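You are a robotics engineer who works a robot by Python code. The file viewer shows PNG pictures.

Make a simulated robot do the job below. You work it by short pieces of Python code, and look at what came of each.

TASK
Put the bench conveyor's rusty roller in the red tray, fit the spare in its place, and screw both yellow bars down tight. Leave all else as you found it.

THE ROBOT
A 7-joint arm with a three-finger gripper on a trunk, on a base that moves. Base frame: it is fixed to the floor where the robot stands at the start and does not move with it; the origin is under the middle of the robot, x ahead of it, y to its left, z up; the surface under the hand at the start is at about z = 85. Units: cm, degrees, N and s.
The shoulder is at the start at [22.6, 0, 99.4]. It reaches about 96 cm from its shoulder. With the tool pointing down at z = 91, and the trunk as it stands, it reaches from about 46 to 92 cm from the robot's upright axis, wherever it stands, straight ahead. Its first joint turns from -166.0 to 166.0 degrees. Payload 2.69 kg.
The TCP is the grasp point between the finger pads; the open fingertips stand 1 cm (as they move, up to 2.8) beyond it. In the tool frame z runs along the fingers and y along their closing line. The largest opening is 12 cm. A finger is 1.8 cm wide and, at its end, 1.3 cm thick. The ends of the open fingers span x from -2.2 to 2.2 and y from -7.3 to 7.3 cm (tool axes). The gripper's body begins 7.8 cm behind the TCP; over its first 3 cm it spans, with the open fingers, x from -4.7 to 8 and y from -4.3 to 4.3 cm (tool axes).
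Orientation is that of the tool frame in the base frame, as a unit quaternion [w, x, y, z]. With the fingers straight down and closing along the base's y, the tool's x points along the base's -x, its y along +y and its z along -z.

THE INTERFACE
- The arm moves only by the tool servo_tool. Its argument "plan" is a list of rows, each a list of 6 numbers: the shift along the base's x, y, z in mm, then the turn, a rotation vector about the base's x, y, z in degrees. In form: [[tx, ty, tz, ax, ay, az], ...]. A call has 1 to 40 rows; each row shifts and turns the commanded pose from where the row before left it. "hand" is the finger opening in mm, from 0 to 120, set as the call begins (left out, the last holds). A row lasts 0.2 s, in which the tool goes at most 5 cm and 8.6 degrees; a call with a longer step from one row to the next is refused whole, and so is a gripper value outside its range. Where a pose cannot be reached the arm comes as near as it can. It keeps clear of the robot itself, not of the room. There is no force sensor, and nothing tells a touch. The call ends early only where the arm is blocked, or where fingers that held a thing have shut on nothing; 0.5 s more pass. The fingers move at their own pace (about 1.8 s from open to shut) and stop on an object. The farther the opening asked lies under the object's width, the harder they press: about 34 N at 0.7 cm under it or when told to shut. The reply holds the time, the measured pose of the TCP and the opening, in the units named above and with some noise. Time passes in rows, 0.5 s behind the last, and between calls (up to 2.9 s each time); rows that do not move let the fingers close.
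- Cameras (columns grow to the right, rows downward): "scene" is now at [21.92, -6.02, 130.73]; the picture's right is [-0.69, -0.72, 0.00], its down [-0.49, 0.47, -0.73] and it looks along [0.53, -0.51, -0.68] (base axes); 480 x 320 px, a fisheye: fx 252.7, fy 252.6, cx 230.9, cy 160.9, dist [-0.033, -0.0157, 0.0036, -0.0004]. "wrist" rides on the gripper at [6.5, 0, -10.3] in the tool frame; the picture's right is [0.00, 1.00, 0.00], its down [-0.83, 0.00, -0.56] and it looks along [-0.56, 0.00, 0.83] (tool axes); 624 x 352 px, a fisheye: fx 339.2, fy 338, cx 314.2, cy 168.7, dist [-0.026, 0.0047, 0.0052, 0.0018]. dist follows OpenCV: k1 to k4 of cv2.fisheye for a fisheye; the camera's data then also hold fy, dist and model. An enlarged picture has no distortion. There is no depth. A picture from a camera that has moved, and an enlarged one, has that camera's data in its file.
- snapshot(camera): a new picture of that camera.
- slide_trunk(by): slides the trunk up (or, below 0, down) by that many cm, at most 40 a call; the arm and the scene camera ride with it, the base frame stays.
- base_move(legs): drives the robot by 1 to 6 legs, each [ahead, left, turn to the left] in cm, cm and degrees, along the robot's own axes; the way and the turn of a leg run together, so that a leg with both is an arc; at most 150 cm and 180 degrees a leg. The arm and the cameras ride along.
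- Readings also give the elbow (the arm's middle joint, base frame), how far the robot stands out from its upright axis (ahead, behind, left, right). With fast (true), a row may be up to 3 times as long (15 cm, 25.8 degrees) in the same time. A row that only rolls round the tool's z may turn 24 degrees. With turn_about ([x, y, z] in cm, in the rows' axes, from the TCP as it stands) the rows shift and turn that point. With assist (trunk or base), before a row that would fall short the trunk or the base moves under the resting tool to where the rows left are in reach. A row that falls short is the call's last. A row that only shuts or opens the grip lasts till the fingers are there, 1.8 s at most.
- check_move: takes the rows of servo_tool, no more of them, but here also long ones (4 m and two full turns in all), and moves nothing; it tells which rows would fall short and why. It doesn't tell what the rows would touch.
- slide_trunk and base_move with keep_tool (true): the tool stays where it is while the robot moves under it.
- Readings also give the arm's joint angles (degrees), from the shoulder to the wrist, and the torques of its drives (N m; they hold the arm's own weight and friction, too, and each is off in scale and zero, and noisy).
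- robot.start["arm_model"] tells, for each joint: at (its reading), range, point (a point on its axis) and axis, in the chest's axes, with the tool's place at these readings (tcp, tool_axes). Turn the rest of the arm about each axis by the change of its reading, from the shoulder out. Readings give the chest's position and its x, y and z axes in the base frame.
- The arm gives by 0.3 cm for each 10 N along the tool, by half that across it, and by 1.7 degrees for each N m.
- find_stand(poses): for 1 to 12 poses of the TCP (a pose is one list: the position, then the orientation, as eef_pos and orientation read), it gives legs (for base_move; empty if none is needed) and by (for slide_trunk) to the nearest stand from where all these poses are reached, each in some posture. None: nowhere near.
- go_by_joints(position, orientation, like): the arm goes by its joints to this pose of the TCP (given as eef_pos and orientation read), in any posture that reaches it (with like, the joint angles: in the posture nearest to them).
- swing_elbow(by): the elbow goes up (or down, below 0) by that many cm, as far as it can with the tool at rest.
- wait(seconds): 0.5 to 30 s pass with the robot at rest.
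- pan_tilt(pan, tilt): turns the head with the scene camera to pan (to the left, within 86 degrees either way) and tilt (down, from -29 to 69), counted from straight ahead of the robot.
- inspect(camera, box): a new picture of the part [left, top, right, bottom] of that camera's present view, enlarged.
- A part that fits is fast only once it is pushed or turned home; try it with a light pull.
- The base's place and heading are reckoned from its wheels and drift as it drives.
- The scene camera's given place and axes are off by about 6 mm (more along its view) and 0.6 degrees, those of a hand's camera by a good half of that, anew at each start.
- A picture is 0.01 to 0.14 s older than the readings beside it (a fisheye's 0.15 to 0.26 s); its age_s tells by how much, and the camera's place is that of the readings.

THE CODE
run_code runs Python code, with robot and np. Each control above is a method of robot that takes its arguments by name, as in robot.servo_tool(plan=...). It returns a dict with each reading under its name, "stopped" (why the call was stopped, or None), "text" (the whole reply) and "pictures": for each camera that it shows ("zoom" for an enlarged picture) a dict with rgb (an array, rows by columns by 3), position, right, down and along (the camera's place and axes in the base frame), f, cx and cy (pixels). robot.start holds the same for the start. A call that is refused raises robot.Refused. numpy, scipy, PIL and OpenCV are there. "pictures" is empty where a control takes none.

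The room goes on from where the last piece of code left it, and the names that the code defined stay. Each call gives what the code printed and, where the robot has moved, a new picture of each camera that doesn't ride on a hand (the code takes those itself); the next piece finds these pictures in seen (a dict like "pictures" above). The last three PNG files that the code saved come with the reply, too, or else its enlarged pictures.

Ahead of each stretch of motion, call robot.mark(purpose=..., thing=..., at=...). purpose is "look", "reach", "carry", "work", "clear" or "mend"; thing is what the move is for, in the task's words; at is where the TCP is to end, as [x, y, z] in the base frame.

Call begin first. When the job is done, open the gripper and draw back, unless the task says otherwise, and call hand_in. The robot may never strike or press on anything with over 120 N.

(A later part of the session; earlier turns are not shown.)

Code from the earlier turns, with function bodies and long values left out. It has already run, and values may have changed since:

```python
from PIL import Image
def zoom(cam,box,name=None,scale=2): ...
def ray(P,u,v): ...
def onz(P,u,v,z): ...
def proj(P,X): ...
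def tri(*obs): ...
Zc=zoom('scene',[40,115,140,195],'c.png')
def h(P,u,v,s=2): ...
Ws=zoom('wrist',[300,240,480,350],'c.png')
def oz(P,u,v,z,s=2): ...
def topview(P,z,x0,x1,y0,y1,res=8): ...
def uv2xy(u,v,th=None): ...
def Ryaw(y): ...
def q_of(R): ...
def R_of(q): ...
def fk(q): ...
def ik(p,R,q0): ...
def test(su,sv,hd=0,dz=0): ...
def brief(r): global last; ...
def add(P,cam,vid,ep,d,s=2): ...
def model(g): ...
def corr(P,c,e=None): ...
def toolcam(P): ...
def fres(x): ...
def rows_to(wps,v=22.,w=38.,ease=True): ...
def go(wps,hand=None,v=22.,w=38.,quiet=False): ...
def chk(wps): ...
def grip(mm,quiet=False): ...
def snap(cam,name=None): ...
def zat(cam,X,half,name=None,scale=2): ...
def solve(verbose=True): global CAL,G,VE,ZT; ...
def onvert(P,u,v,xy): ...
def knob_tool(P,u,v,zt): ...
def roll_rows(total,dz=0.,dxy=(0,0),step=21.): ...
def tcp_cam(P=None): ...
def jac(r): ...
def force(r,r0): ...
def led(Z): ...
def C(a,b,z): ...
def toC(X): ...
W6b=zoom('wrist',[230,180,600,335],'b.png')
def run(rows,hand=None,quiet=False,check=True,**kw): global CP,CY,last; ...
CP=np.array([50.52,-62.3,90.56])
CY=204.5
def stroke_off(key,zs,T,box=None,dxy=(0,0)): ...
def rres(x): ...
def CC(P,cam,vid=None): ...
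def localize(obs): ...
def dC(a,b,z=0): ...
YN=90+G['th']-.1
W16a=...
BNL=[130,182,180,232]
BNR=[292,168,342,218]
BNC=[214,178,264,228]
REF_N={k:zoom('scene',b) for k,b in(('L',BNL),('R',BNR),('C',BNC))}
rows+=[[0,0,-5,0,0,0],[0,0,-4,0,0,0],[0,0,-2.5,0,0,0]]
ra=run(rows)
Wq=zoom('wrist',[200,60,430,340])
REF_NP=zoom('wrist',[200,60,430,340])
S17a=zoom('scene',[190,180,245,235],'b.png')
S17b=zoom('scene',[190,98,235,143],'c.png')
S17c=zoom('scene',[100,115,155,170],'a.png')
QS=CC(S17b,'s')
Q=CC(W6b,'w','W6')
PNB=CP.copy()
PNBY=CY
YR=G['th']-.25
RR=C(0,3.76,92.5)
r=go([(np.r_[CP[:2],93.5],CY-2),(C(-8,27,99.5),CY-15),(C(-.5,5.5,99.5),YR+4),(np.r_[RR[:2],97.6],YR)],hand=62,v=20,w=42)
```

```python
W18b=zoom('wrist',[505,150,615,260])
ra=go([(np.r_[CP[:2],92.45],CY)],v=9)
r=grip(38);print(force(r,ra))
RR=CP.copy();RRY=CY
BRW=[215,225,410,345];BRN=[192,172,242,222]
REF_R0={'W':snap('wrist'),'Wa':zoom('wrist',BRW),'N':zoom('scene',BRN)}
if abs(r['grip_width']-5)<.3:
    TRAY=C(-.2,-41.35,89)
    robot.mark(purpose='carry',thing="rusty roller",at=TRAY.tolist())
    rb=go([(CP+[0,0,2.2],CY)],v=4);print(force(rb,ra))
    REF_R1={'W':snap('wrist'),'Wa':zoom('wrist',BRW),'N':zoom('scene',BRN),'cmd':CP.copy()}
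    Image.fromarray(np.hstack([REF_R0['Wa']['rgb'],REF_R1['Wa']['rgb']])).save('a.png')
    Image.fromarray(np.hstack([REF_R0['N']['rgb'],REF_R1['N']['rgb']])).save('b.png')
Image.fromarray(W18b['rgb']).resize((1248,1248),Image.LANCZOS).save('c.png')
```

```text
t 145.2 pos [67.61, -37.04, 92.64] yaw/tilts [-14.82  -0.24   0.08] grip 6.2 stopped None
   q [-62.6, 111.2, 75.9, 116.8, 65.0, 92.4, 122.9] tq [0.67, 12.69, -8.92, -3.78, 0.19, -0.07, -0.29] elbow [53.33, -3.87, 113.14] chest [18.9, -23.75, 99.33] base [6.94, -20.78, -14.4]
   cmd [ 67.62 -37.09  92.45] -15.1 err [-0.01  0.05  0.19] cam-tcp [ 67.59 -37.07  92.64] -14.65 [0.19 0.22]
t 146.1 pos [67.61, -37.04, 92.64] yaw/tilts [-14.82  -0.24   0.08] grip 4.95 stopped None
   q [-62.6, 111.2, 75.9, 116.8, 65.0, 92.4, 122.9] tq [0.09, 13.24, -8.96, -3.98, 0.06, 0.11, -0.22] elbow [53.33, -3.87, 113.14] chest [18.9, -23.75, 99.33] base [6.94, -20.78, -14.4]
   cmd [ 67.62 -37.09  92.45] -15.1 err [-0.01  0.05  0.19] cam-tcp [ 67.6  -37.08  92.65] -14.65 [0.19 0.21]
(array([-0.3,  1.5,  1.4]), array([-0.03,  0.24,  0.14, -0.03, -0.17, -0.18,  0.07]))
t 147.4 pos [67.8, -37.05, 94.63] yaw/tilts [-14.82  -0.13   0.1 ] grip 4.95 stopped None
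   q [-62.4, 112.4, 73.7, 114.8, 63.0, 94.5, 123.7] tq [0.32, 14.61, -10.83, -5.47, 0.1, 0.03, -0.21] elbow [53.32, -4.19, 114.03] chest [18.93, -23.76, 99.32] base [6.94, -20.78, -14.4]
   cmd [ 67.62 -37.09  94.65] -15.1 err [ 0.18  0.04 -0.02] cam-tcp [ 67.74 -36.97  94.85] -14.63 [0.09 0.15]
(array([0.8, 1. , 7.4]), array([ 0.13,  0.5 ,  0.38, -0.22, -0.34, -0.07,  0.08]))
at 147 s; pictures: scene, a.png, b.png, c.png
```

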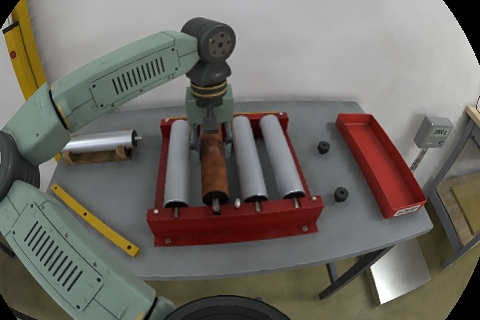

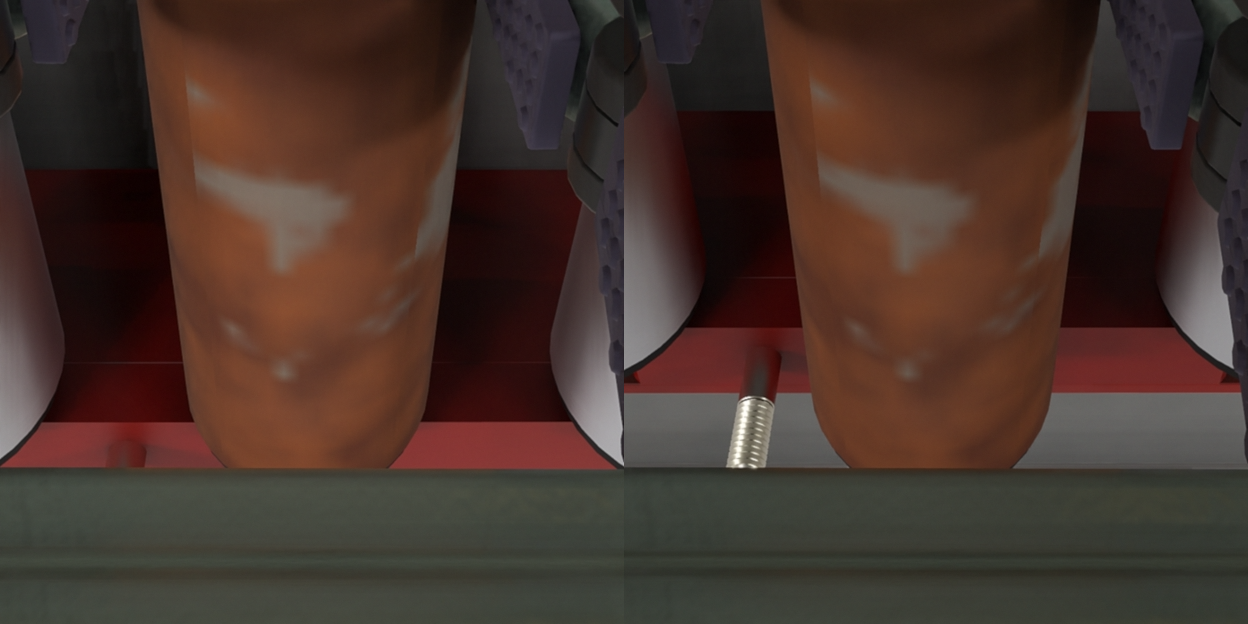

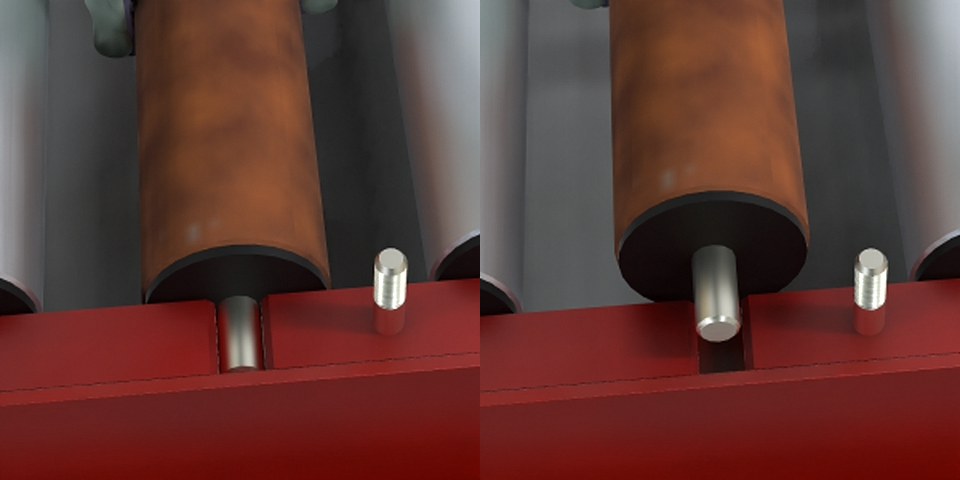

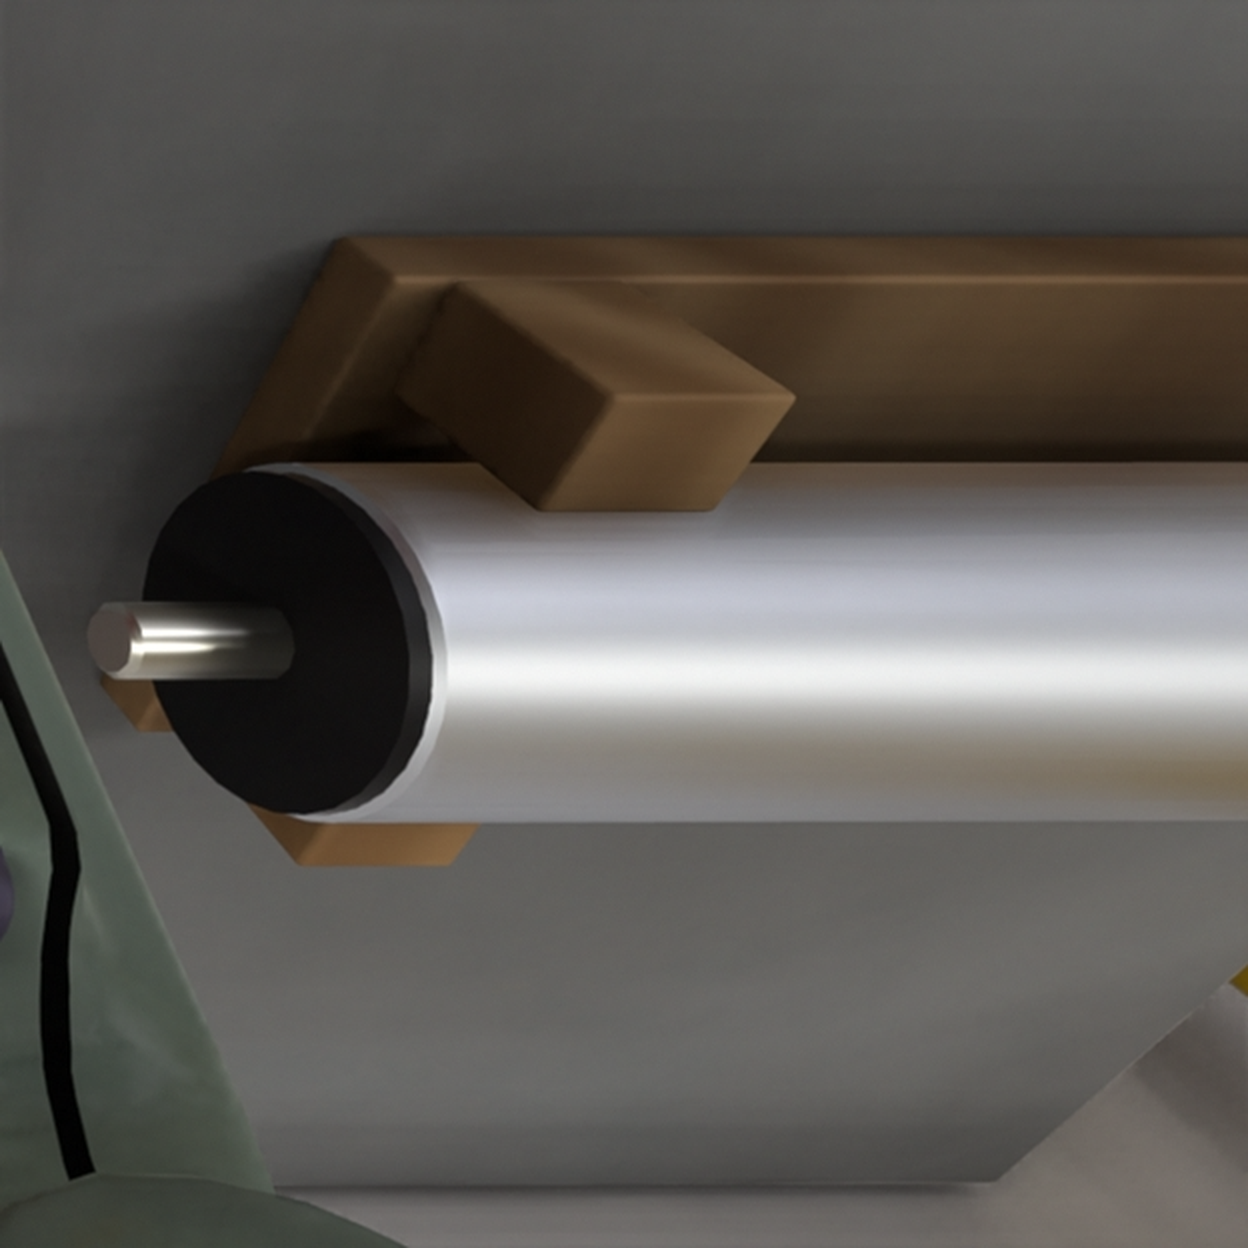

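```python
ra=go([(np.r_[CP[:2],98.6],CY),(C(0,.5,100.5),CY),(C(-.2,-38,100.5),CY),(np.r_[TRAY[:2],97],CY),(np.r_[TRAY[:2],90.0],CY)],v=18)
W19=snap('wrist','a.png');S19=zoom('scene',[325,100,435,230],'b.png')
```

```text
t 151.7 pos [55.85, -80.67, 90.06] yaw/tilts [-14.82  -0.24   0.08] grip 4.95 stopped None
   q [11.9, 107.8, 92.0, 71.7, 72.5, 93.9, 96.5] tq [0.36, 24.43, -11.28, -3.74, 0.04, 0.09, -0.22] elbow [57.72, -44.84, 109.98] chest [19.02, -23.87, 99.34] base [6.94, -20.78, -14.4]
   cmd [ 55.86 -80.64  90.  ] -15.1 err [-0.01 -0.03  0.06] cam-tcp [ 55.77 -80.78  90.17] -14.69 [0.08 0.14]
at 152 s; pictures: scene, a.png, b.png
```

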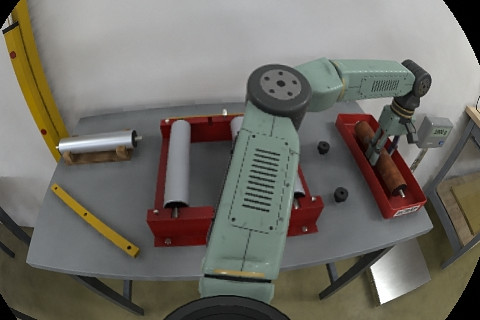

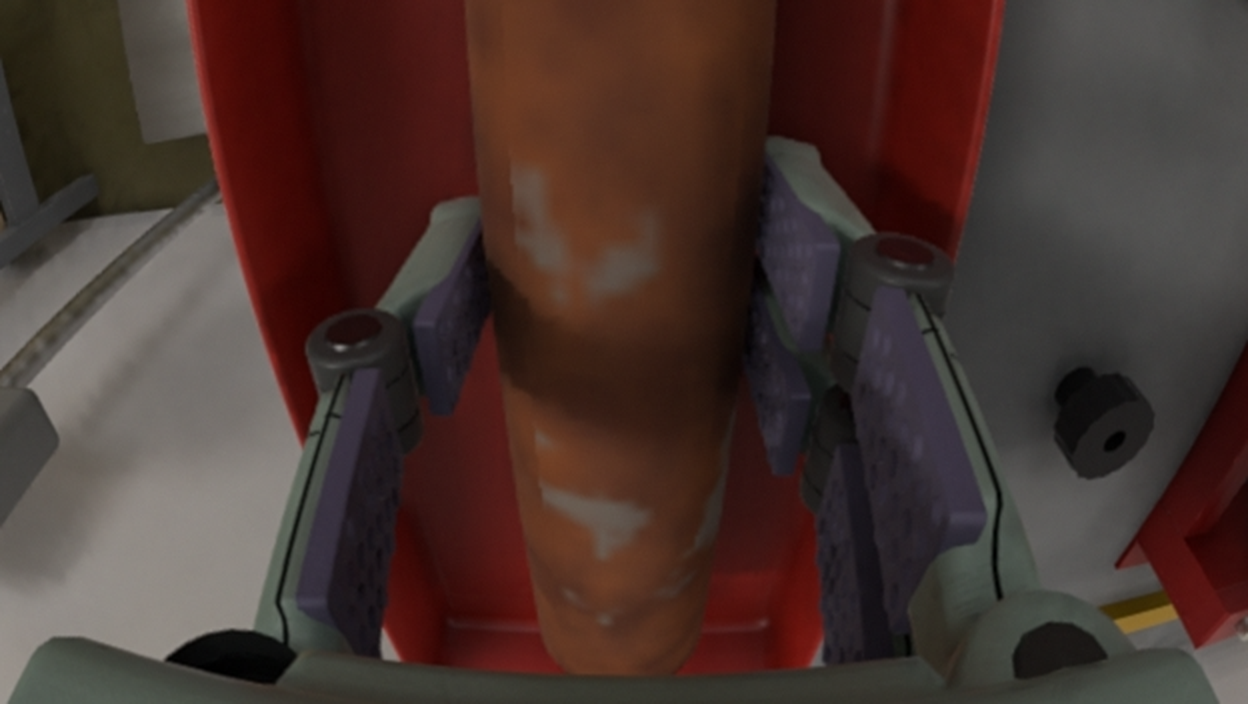

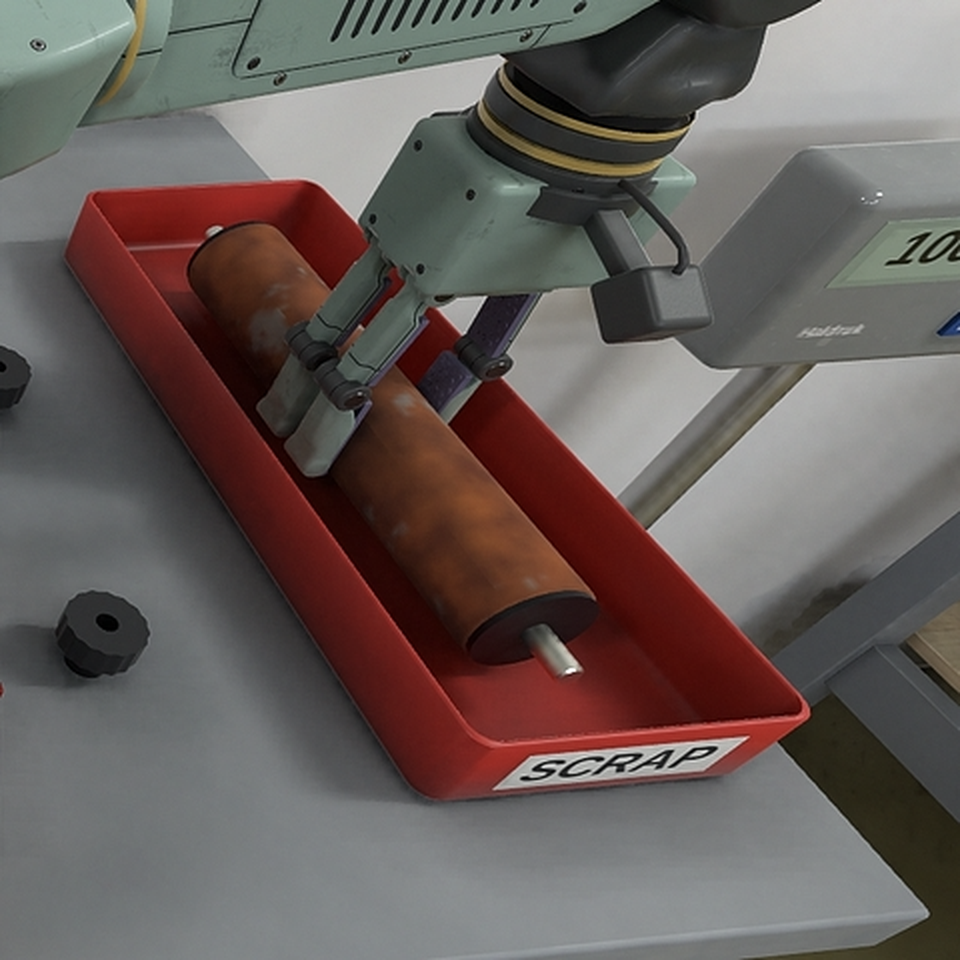

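```python
rb=go([(np.r_[CP[:2],88.95],CY)],v=3);print('force',force(rb,ra))
X,e=tri(h(CC(W18b,'w'),109,641),h(CC(S17c,'s'),765,442));print('spare right end',toC(X),e)
X,e=tri(h(CC(W18b,'w'),109,641),h(CC(S17c,'s'),765,442),h(CC(Zc,'s','S0'),886,367),h(CC(Ws,'w','W0'),71,594));print('spare right end',toC(X),e)
X,e=tri(h(CC(W18b,'w'),274,641),h(CC(S17c,'s'),645,447));print('spare right cap',toC(X),e)
X,e=tri(h(CC(Zc,'s','S0'),104,578),h(CC(Ws,'w','W0'),1059,752));print('spare left end',toC(X),e)
print(toC(onz(*h(CC(Zc,'s','S0'),104,578),89.2)),toC(onz(*h(CC(Ws,'w','W0'),1059,752),89.2)))
print('rusty near end',toC(onz(*h(CC(REF_R1['N'],'s'),238,329,1),91.25+2.15)))
```

```text
t 152.9 pos [55.73, -80.7, 89.23] yaw/tilts [-14.82  -0.11  -0.01] grip 4.95 stopped None
   q [11.5, 107.2, 92.3, 72.6, 73.0, 93.0, 96.1] tq [0.28, 19.89, -8.72, -1.67, -0.33, 0.36, -0.22] elbow [57.93, -44.33, 110.2] chest [19.01, -23.84, 99.35] base [6.94, -20.78, -14.4]
   cmd [ 55.86 -80.64  88.95] -15.1 err [-0.13 -0.06  0.28] cam-tcp [ 55.86 -80.63  89.34] -14.67 [ 0.08 -0.08]
force (array([-1.9,  2.7, -8.3]), array([-0.38, -0.23, -0.43,  0.39,  0.17, -0.28,  0.  ]))
spare right end [12.08 22.24 88.65] [0.1, 0.1]
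spare right end [11.97 22.17 88.8 ] [0.14, 0.06, 0.03, 0.11]
spare right cap [11.82 24.27 88.92] [0.09, 0.09]
spare left end [11.92 51.42 88.89] [0.06, 0.06]
[11.56 51.25 89.2 ] [11.34 50.92 89.2 ]
rusty near end [-14.49   3.8   93.4 ]
at 153 s; pictures: scene
```

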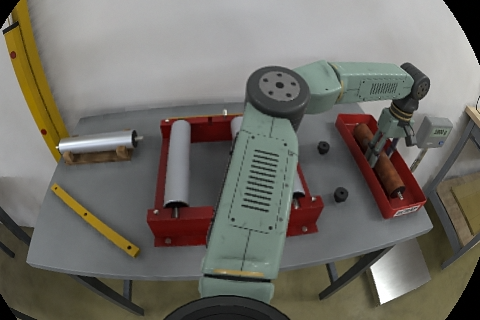

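```python
robot.mark(purpose='clear',thing="rusty roller",at=[CP[0],CP[1],96])
r=grip(66,quiet=True)
SP=C(11.93,36.8,90.05);YS=YR+90
robot.mark(purpose='reach',thing="spare roller",at=SP.tolist())
r=go([(np.r_[CP[:2],95.5],CY),(C(1,-34,100.5),CY+8),(C(11.4,32,100.5),YS-6),(np.r_[SP[:2],97],YS),(np.r_[SP[:2],95.2],YS)],v=23,w=42)
W20=snap('wrist','a.png');W20a=zoom('wrist',[160,200,470,340],'b.png');S20=zoom('scene',[40,90,160,180],'c.png')
```

```text
t 158.6 pos [87.48, -8.27, 95.4] yaw/tilts [75.05  0.34 -0.12] grip 6.62 stopped None
   q [-65.4, 106.9, 83.8, 64.1, 76.9, 103.0, 89.2] tq [-0.12, 22.3, -9.03, -1.78, -0.06, -0.06, -0.26] elbow [52.98, -1.97, 110.31] chest [19.02, -23.84, 99.34] base [6.94, -20.78, -14.4]
   cmd [87.62 -8.21 95.2 ] 74.9 err [-0.14 -0.06  0.2 ] cam-tcp [87.51 -8.12 95.43] 75.47 [-0.33 -0.24]
at 159 s; pictures: scene, a.png, b.png, c.png
```

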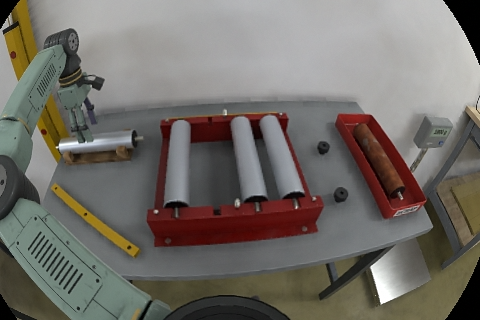

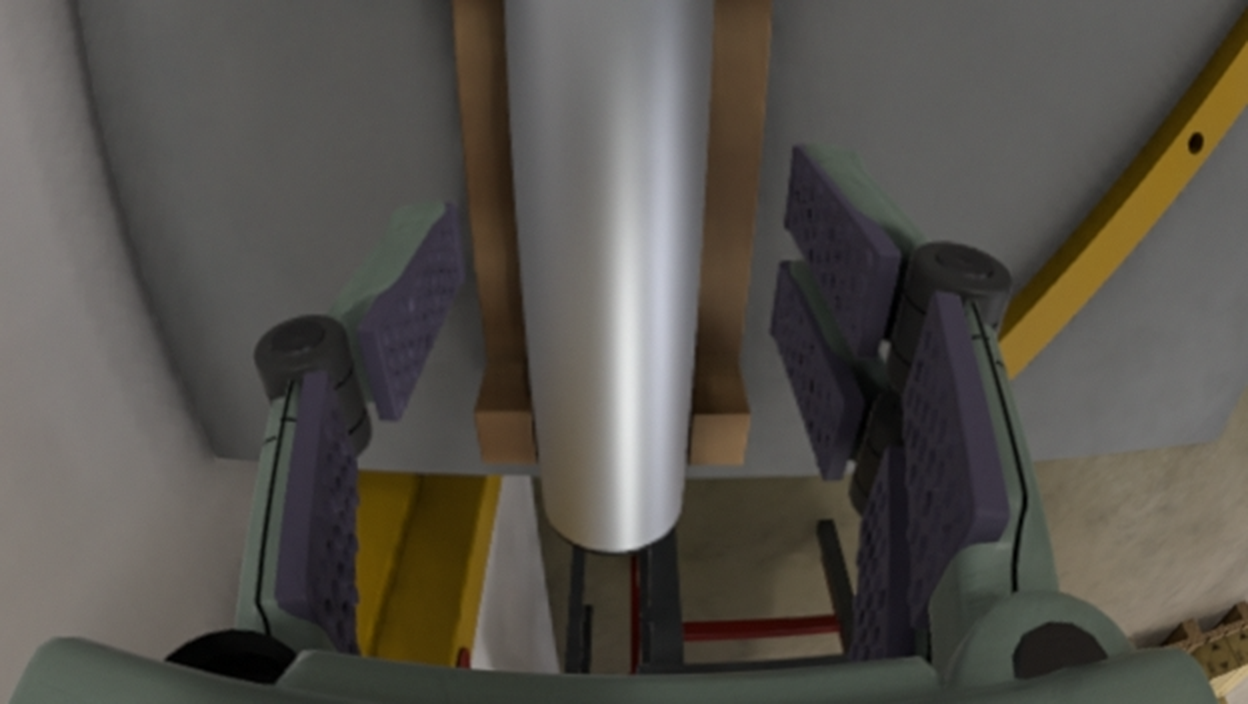

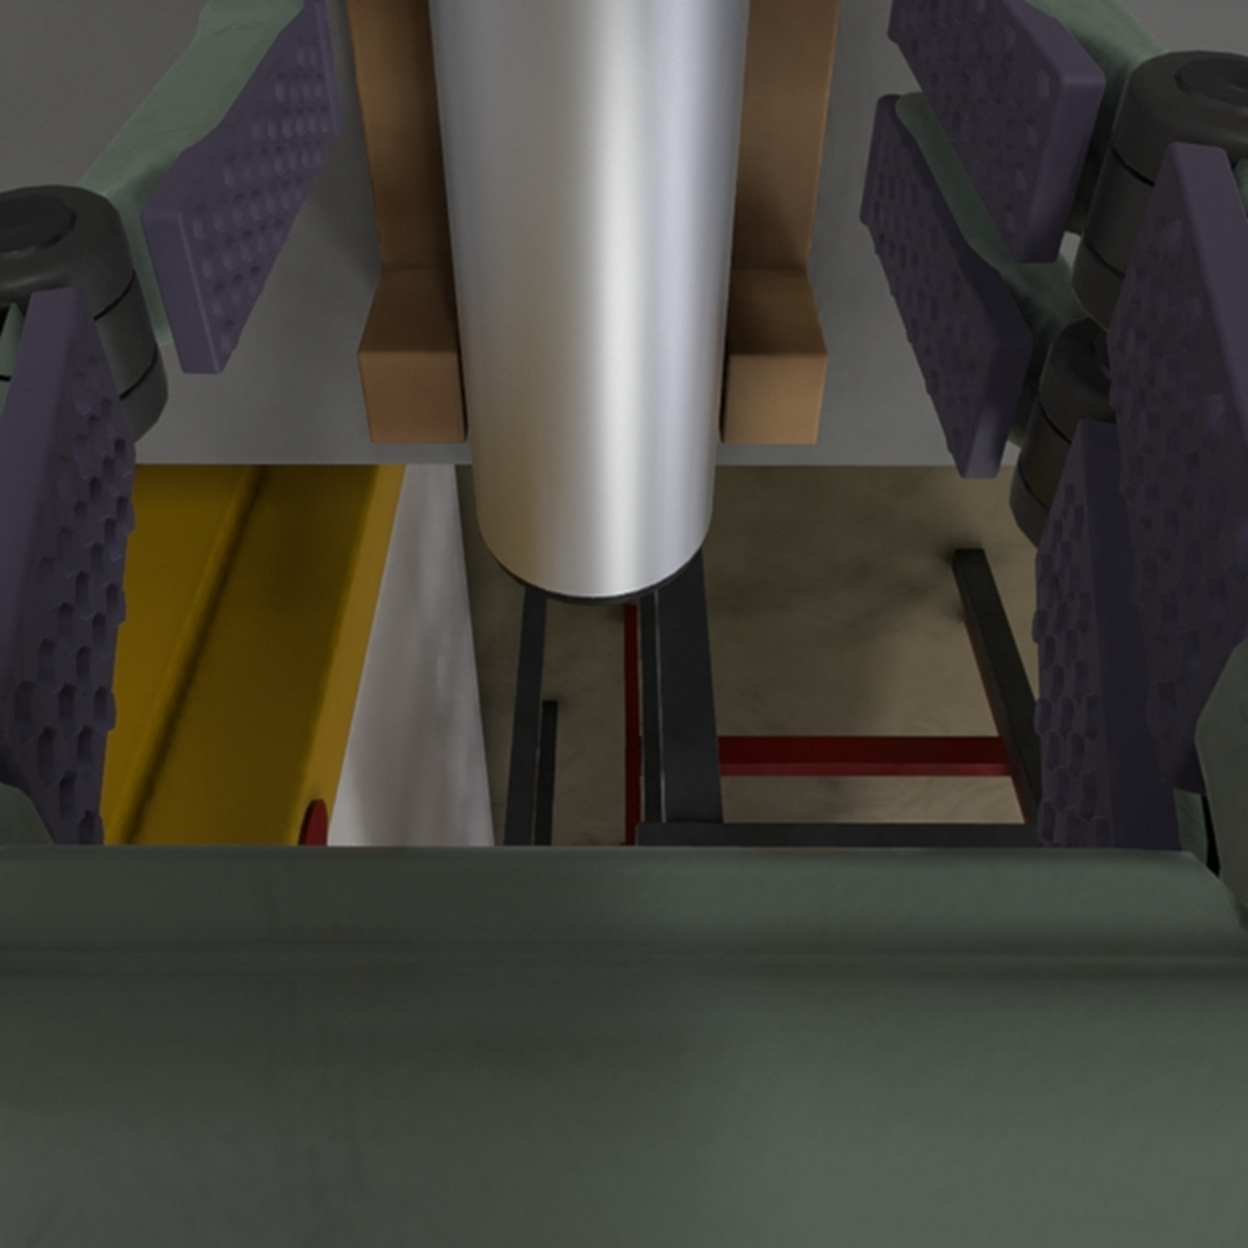

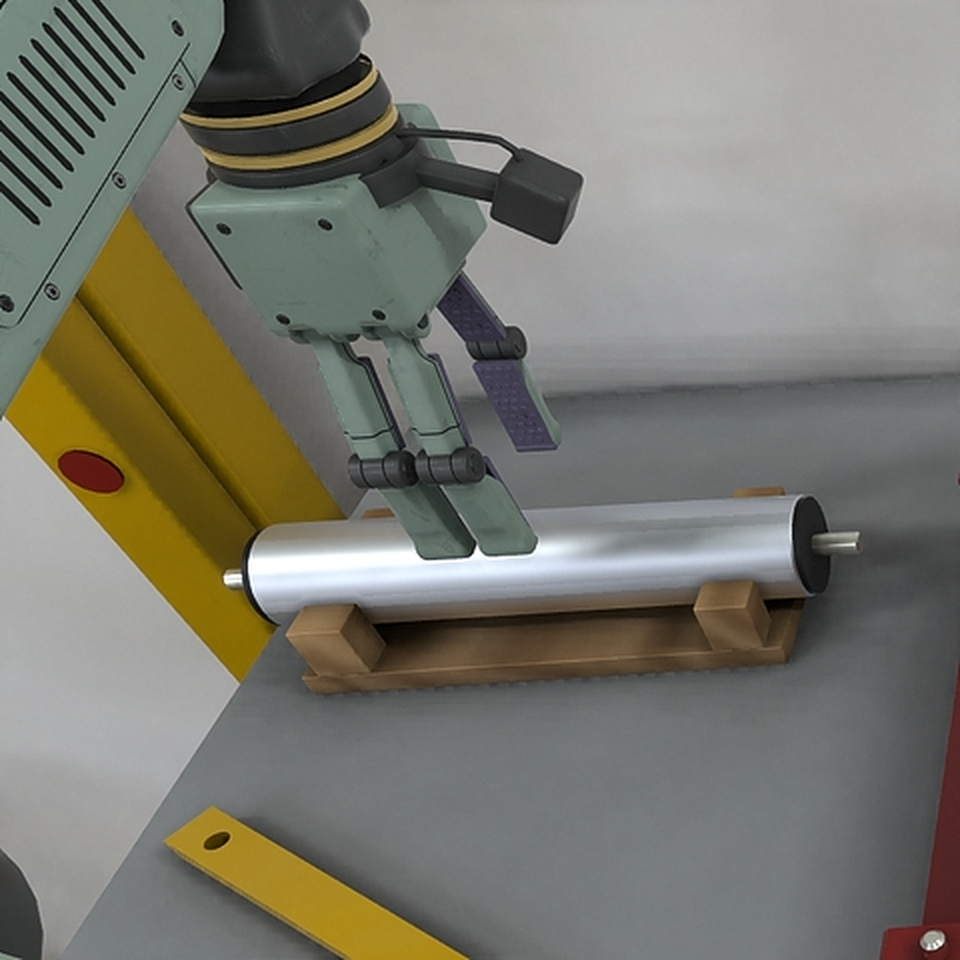

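```python
tg=CP+dC(.36,0);tg[2]=90.03
ra=go([(tg,CY)],v=9)
Wq=zoom('wrist',BRW)
r=grip(38);print(force(r,ra))
W21=zoom('wrist',BRW)
Image.fromarray(np.hstack([Wq['rgb'],W21['rgb']])).save('a.png');S21=zoom('scene',[40,90,160,180],'b.png')
```

```text
t 160.1 pos [87.95, -8.24, 90.19] yaw/tilts [75.05  0.34 -0.12] grip 6.62 stopped None
   q [-66.3, 103.0, 86.0, 67.6, 79.1, 98.6, 87.7] tq [0.17, 22.17, -9.28, -1.75, 0.06, 0.03, -0.25] elbow [53.39, -1.03, 107.63] chest [19.01, -23.84, 99.34] base [6.94, -20.78, -14.4]
   cmd [87.96 -8.3  90.03] 74.9 err [-0.01  0.06  0.16] cam-tcp [87.85 -8.24 90.13] 75.45 [-0.18 -0.22]
t 161.0 pos [87.81, -8.15, 90.26] yaw/tilts [75.05  0.34 -0.12] grip 4.96 stopped None
   q [-66.3, 103.0, 86.0, 67.6, 79.1, 98.8, 87.7] tq [0.81, 21.71, -9.19, -1.67, 0.03, -0.31, -0.22] elbow [53.23, -1.14, 107.87] chest [18.99, -23.84, 99.35] base [6.94, -20.78, -14.4]
   cmd [87.96 -8.3  90.03] 74.9 err [-0.15  0.15  0.23] cam-tcp [87.95 -8.32 90.32] 75.36 [-0.35 -0.15]
(array([ 1.4, -0.6, -1. ]), array([ 0.03,  0.01,  0.02, -0.03,  0.  ,  0.03,  0.03]))
at 161 s; pictures: scene, a.png, b.png
```

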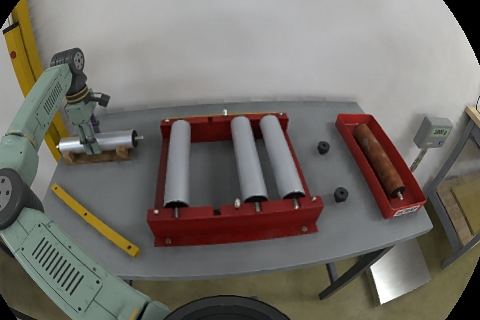

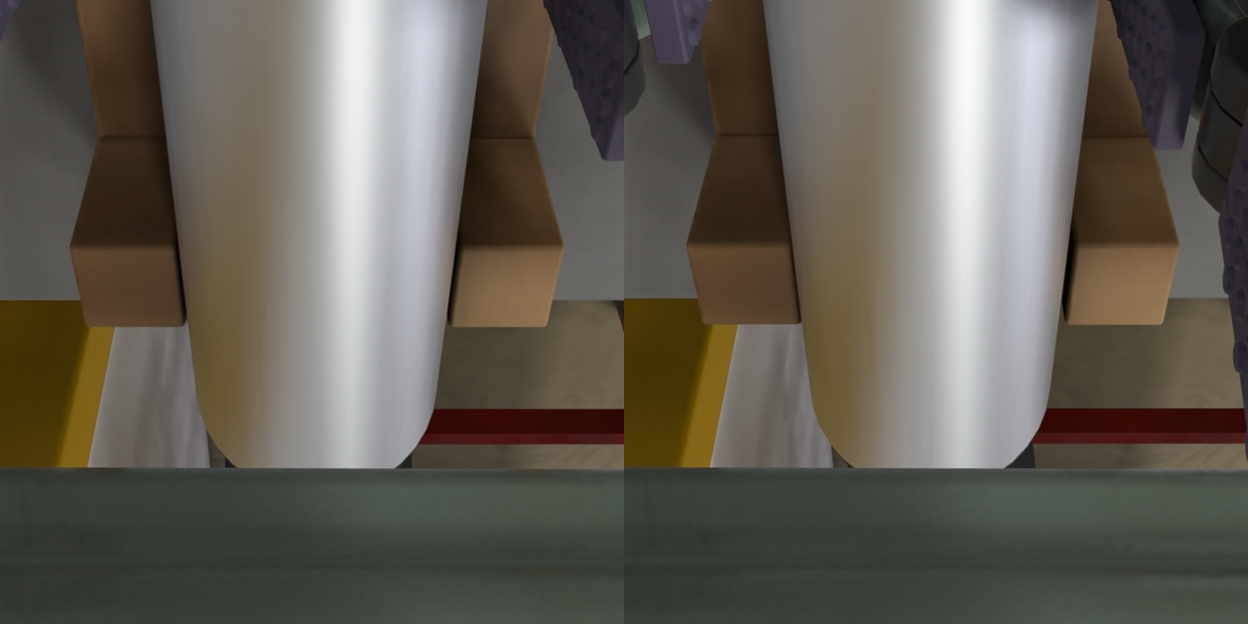

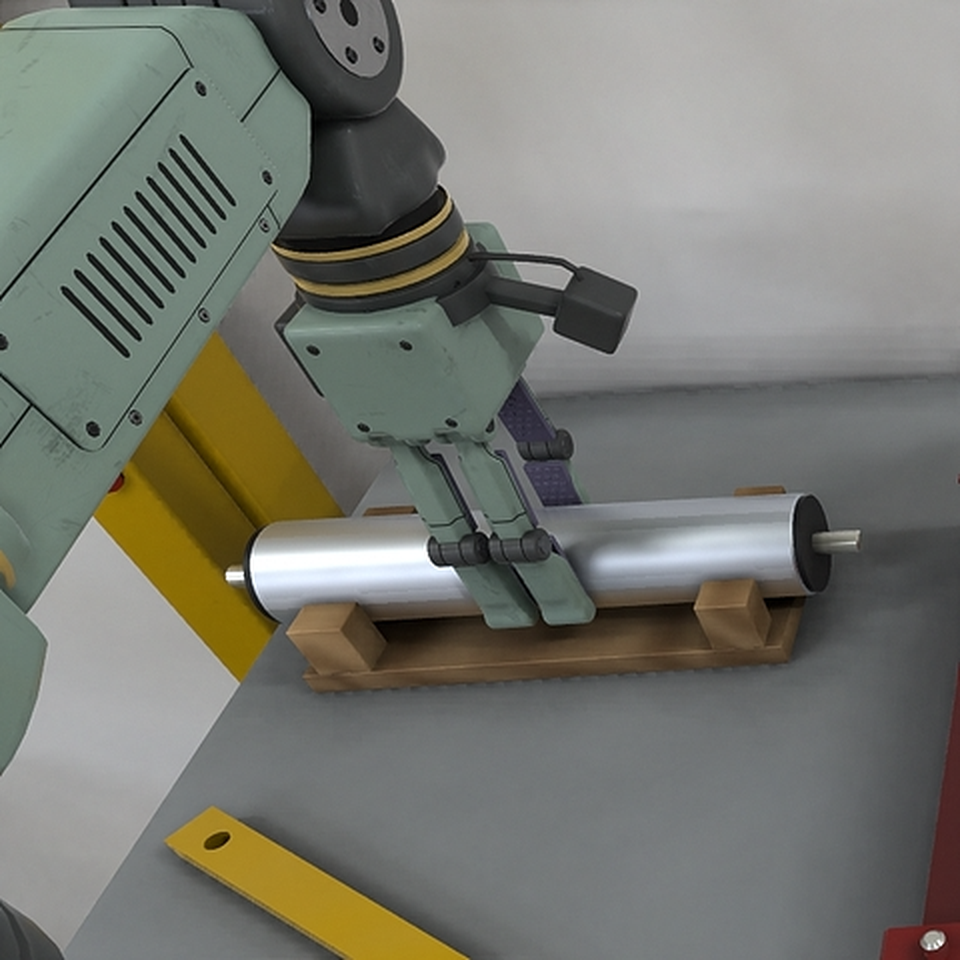

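```python
robot.mark(purpose='carry',thing="spare roller",at=RR.tolist())
rb=go([(np.r_[CP[:2],97.5],CY),(C(11,33.5,100.5),CY-6),(C(.4,5.2,100.3),RRY+4),(np.r_[RR[:2],98.5],RRY),(np.r_[RR[:2],96.2],RRY)],v=15,w=36)
W22=zoom('wrist',BRW);S22=zoom('scene',BRN,'b.png');W22f=snap('wrist','c.png')
Image.fromarray(np.hstack([REF_R1['Wa']['rgb'],W22['rgb']])).save('a.png')
```

```text
t 165.3 pos [67.56, -37.09, 96.39] yaw/tilts [-14.71   0.31   0.27] grip 4.96 stopped None
   q [-59.0, 105.1, 67.6, 113.5, 66.5, 103.8, 119.9] tq [-0.25, 14.89, -10.94, -4.58, 0.22, 0.06, -0.2] elbow [55.44, -4.76, 110.36] chest [19.03, -23.85, 99.39] base [6.94, -20.78, -14.4]
   cmd [ 67.62 -37.09  96.2 ] -15.1 err [-0.06 -0.    0.19] cam-tcp [ 67.64 -37.13  96.35] -14.48 [-0.17  0.3 ]
at 165 s; pictures: scene, b.png, c.png, a.png
```

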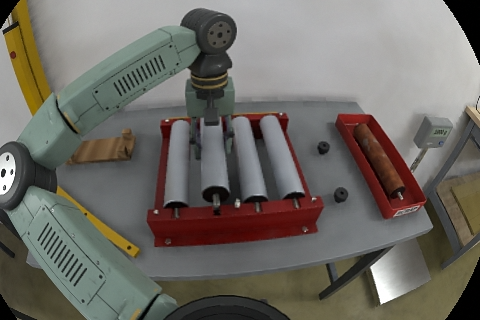

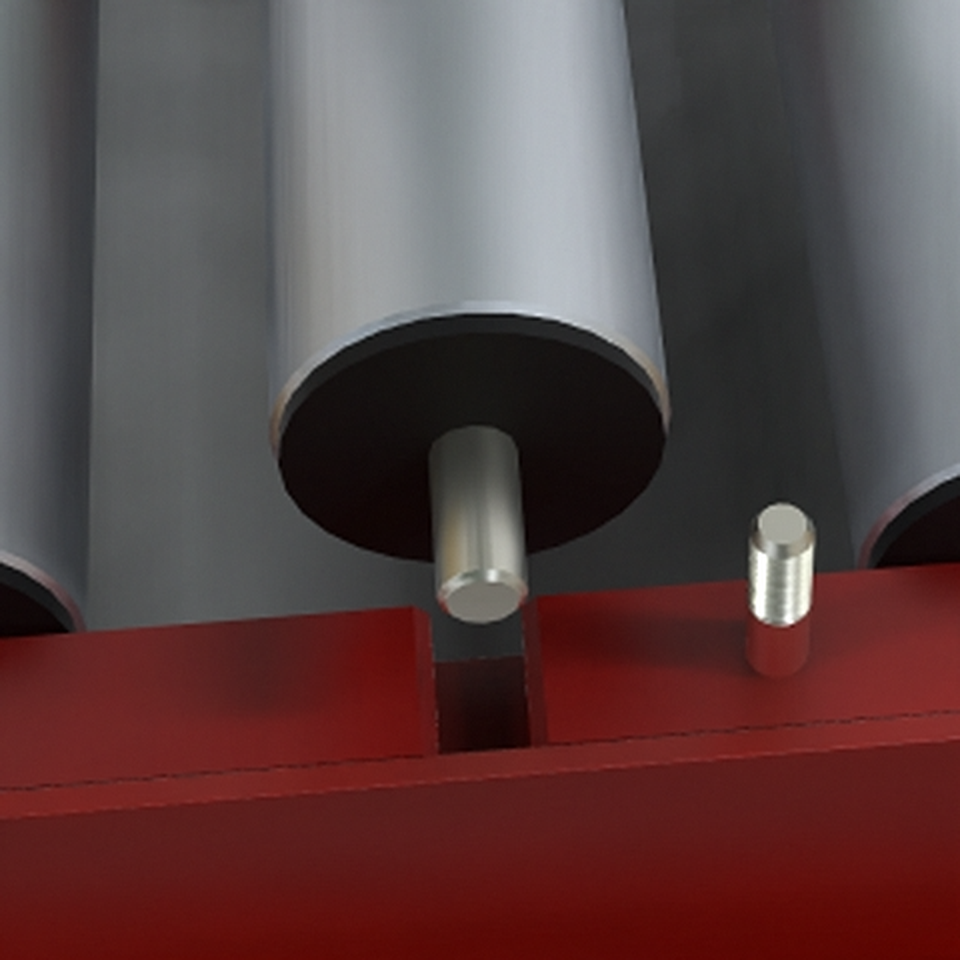

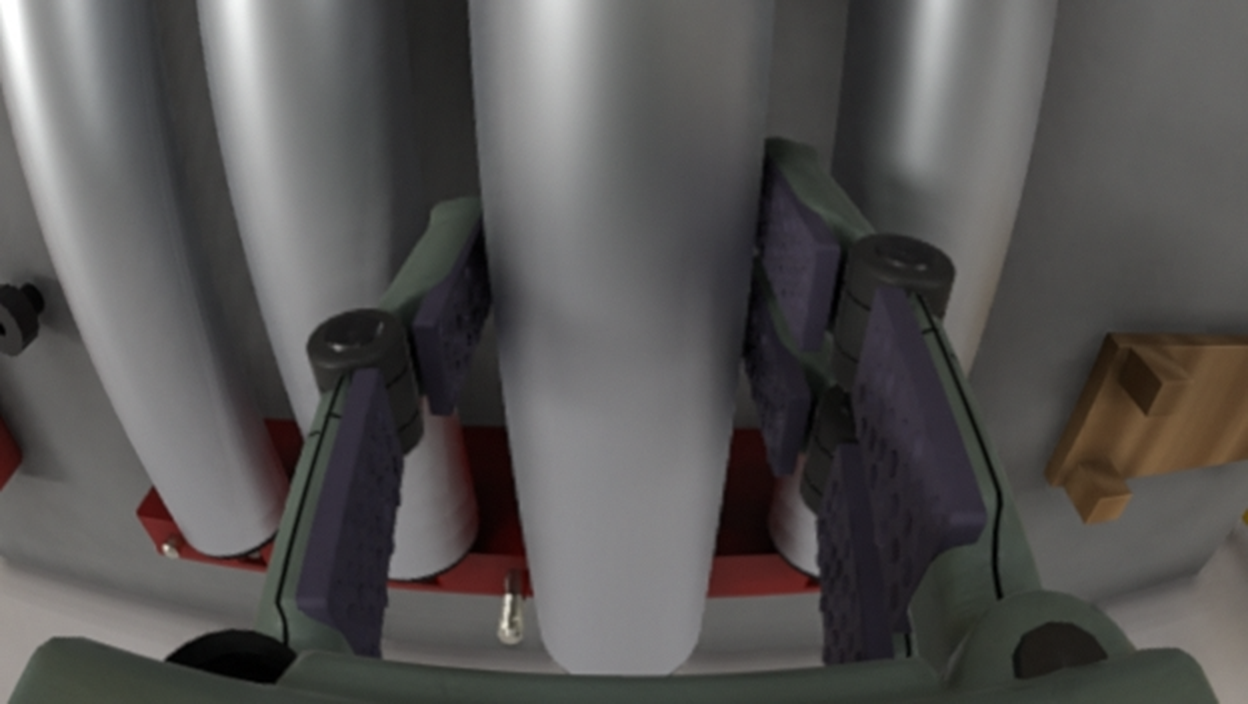

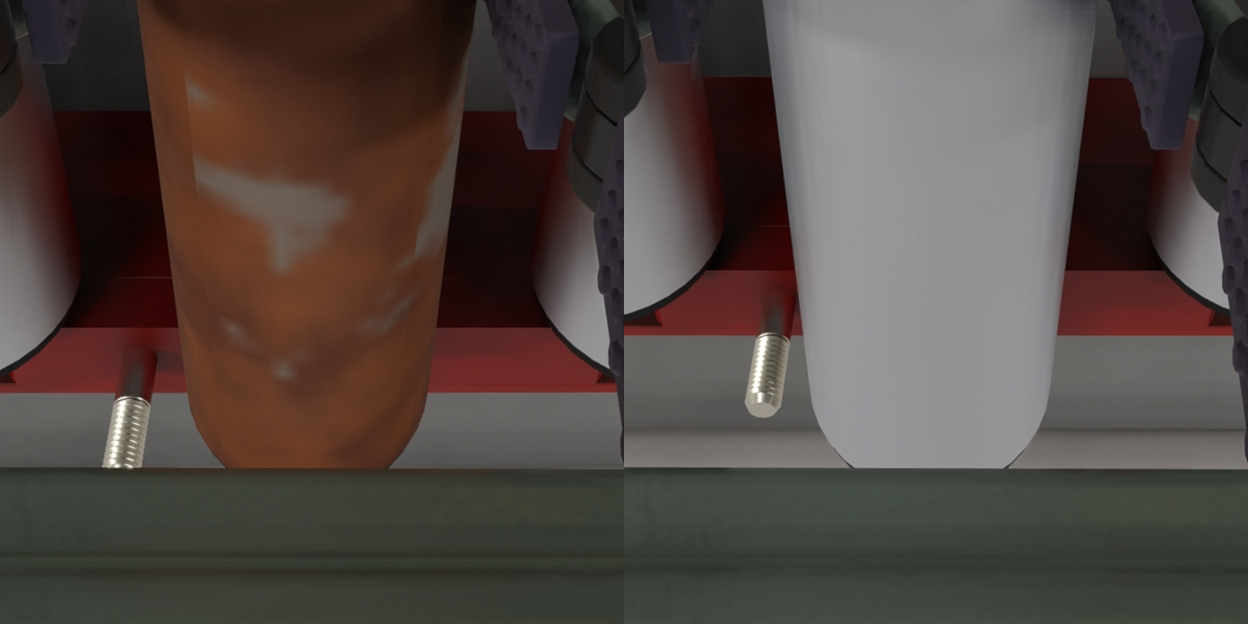

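```python
QS=CC(S22,'s');QR=CC(REF_R1['N'],'s')
print('stud',toC(onz(*h(QS,782,523),G['zs'])),toC(onz(*h(QR,391,259,1),G['zs'])))
for z in(94.8,94.9,95.0):print(z,'end',toC(onz(*h(QS,483,601),z)),'cap w',np.linalg.norm(onz(*h(QS,278,456),z)-onz(*h(QS,666,430),z)).round(3))
for z in(93.3,93.4):print(z,'ref end',toC(onz(*h(QR,238,330,1),z)),'cap w',np.linalg.norm(onz(*h(QR,138,261,1),z)-onz(*h(QR,327.5,248,1),z)).round(3))
print('slot end',toC(onz(*h(QS,423,755),G['zr'])),toC(onz(*h(QS,549,745),G['zr'])))
def T(P): return corr(toolcam(P),CAL['w'])
for P,zt,ps in((W22,96.36-91.98,[(38,325),(584,325)]),(REF_R1['Wa'],94.78-91.98,[(15,381),(596,381)])):
    a=[onz(T(P),u,v,zt) for u,v in ps];print('far slot mid in tool',((a[0]+a[1])/2).round(2),np.linalg.norm(a[0]-a[1]).round(2))
```

```text
stud [-13.74  -0.02  94.82] [-13.77  -0.02  94.82]
94.8 end [-14.5    3.67  94.8 ] cap w 4.821
94.9 end [-14.57   3.67  94.9 ] cap w 4.808
95.0 end [-14.64   3.67  95.  ] cap w 4.794
93.3 ref end [-14.45   3.8   93.3 ] cap w 4.809
93.4 ref end [-14.51   3.8   93.4 ] cap w 4.796
slot end [-14.82   4.54  91.98] [-14.82   2.96  91.98]
far slot mid in tool [-14.88  -0.05   4.38] 13.62
far slot mid in tool [-14.73  -0.17   2.8 ] 13.63
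at 165 s; pictures: none, as the robot has not moved
```

```python
tg=CP+dC(0,.08);tg[2]=94.5
tg2=tg.copy();tg2[2]=92.42
rc=go([(tg,CY),(tg2,CY)],v=3);print(force(rc,rb))
W23=zoom('wrist',BRW);S23=zoom('scene',BRN)
Image.fromarray(np.hstack([REF_R0['Wa']['rgb'],W23['rgb']])).save('a.png')
Image.fromarray(np.hstack([REF_R0['N']['rgb'],S23['rgb']])).save('b.png')
```

```text
t 167.2 pos [67.64, -37.0, 92.76] yaw/tilts [-14.71   0.31   0.27] grip 4.96 stopped None
   q [-61.1, 106.3, 73.2, 116.5, 67.7, 97.3, 120.8] tq [-1.03, 13.8, -9.26, -4.17, 0.38, 0.49, -0.15] elbow [54.65, -3.73, 110.64] chest [19.01, -23.85, 99.37] base [6.94, -20.78, -14.4]
   cmd [ 67.64 -37.01  92.42] -15.1 err [0.   0.01 0.34] cam-tcp [ 67.5  -37.03  92.74] -14.43 [-0.28  0.1 ]
(array([ 0.2,  1.8, -4.6]), array([-0.07, -0.31, -0.16, -0.03, -0.01,  0.05,  0.05]))
at 167 s; pictures: scene, a.png, b.png
```

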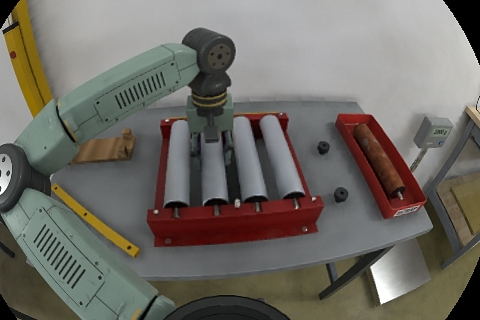

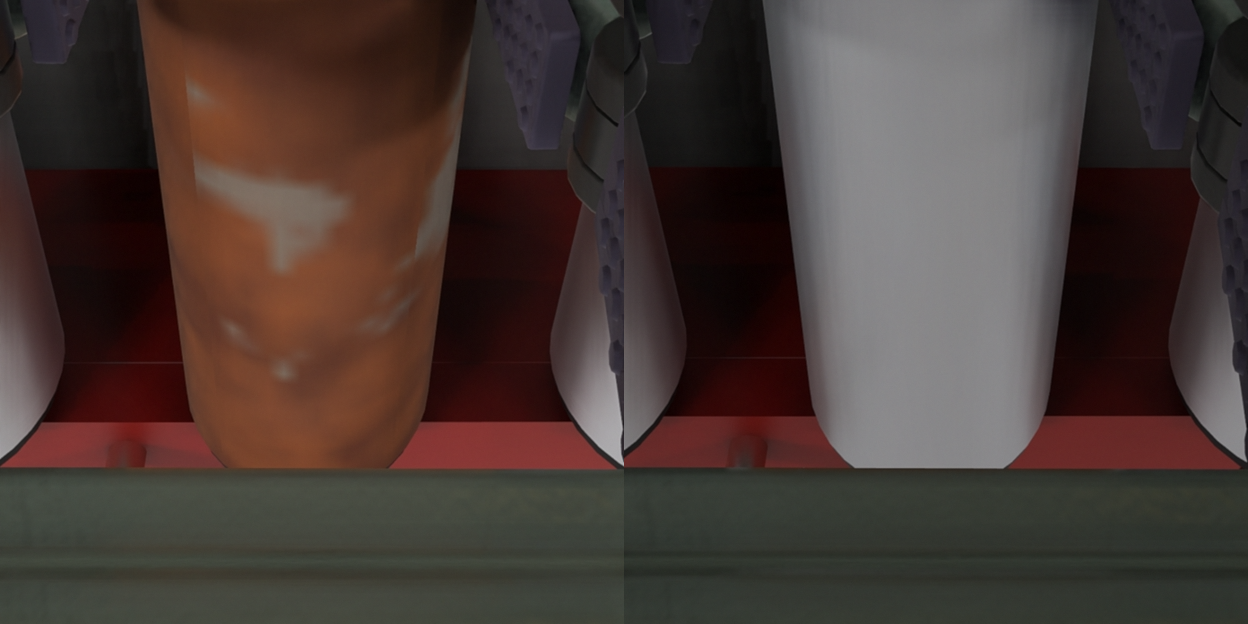

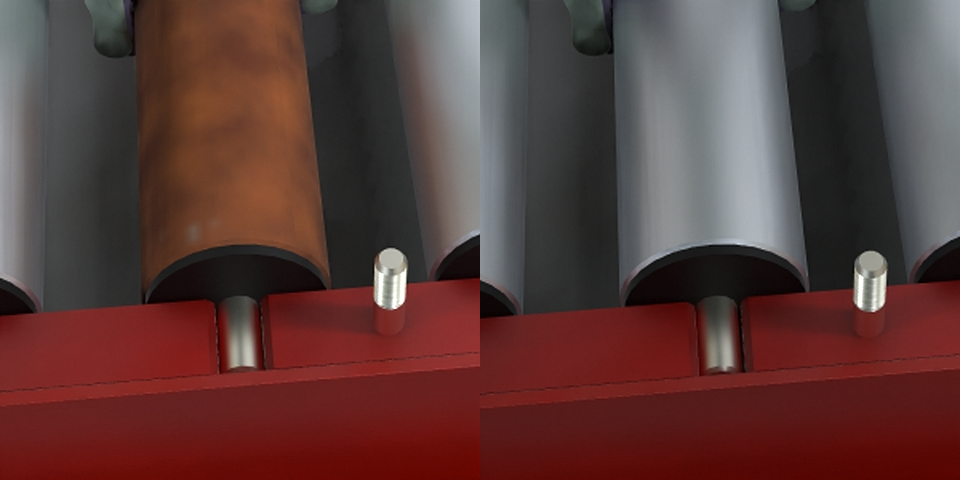

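```python
robot.mark(purpose='clear',thing="spare roller",at=[CP[0],CP[1],98])
r=grip(62,quiet=True)
robot.mark(purpose='reach',thing="near yellow bar",at=PNB.tolist())
r=go([(np.r_[CP[:2],97.8],CY),(C(-1,7,99.5),CY+6),(C(-9,30,98.5),PNBY-8),(np.r_[PNB[:2],94],PNBY),(np.r_[PNB[:2],91],PNBY)],v=19,w=42)
W24=zoom('wrist',[200,60,430,340],'a.png');S24=zoom('scene',[145,95,325,240],'b.png');S24b=zoom('scene',[190,98,235,143])
Image.fromarray(np.hstack([S17b['rgb'],S24b['rgb']])).save('c.png')
```

```text
t 171.2 pos [65.77, -4.81, 90.99] yaw/tilts [42.09  0.4   0.09] grip 6.23 stopped None
   q [-103.2, 102.8, 75.2, 113.1, 72.2, 98.5, 110.5] tq [0.18, 14.44, -9.53, -2.59, 0.16, -0.07, -0.28] elbow [32.84, 8.57, 108.59] chest [18.89, -23.76, 99.51] base [6.94, -20.78, -14.4]
   cmd [65.83 -4.81 91.  ] 42.05 err [-0.06  0.   -0.01] cam-tcp [65.73 -4.93 90.98] 42.23 [-0.29 -0.01]
at 171 s; pictures: scene, a.png, b.png, c.png
```

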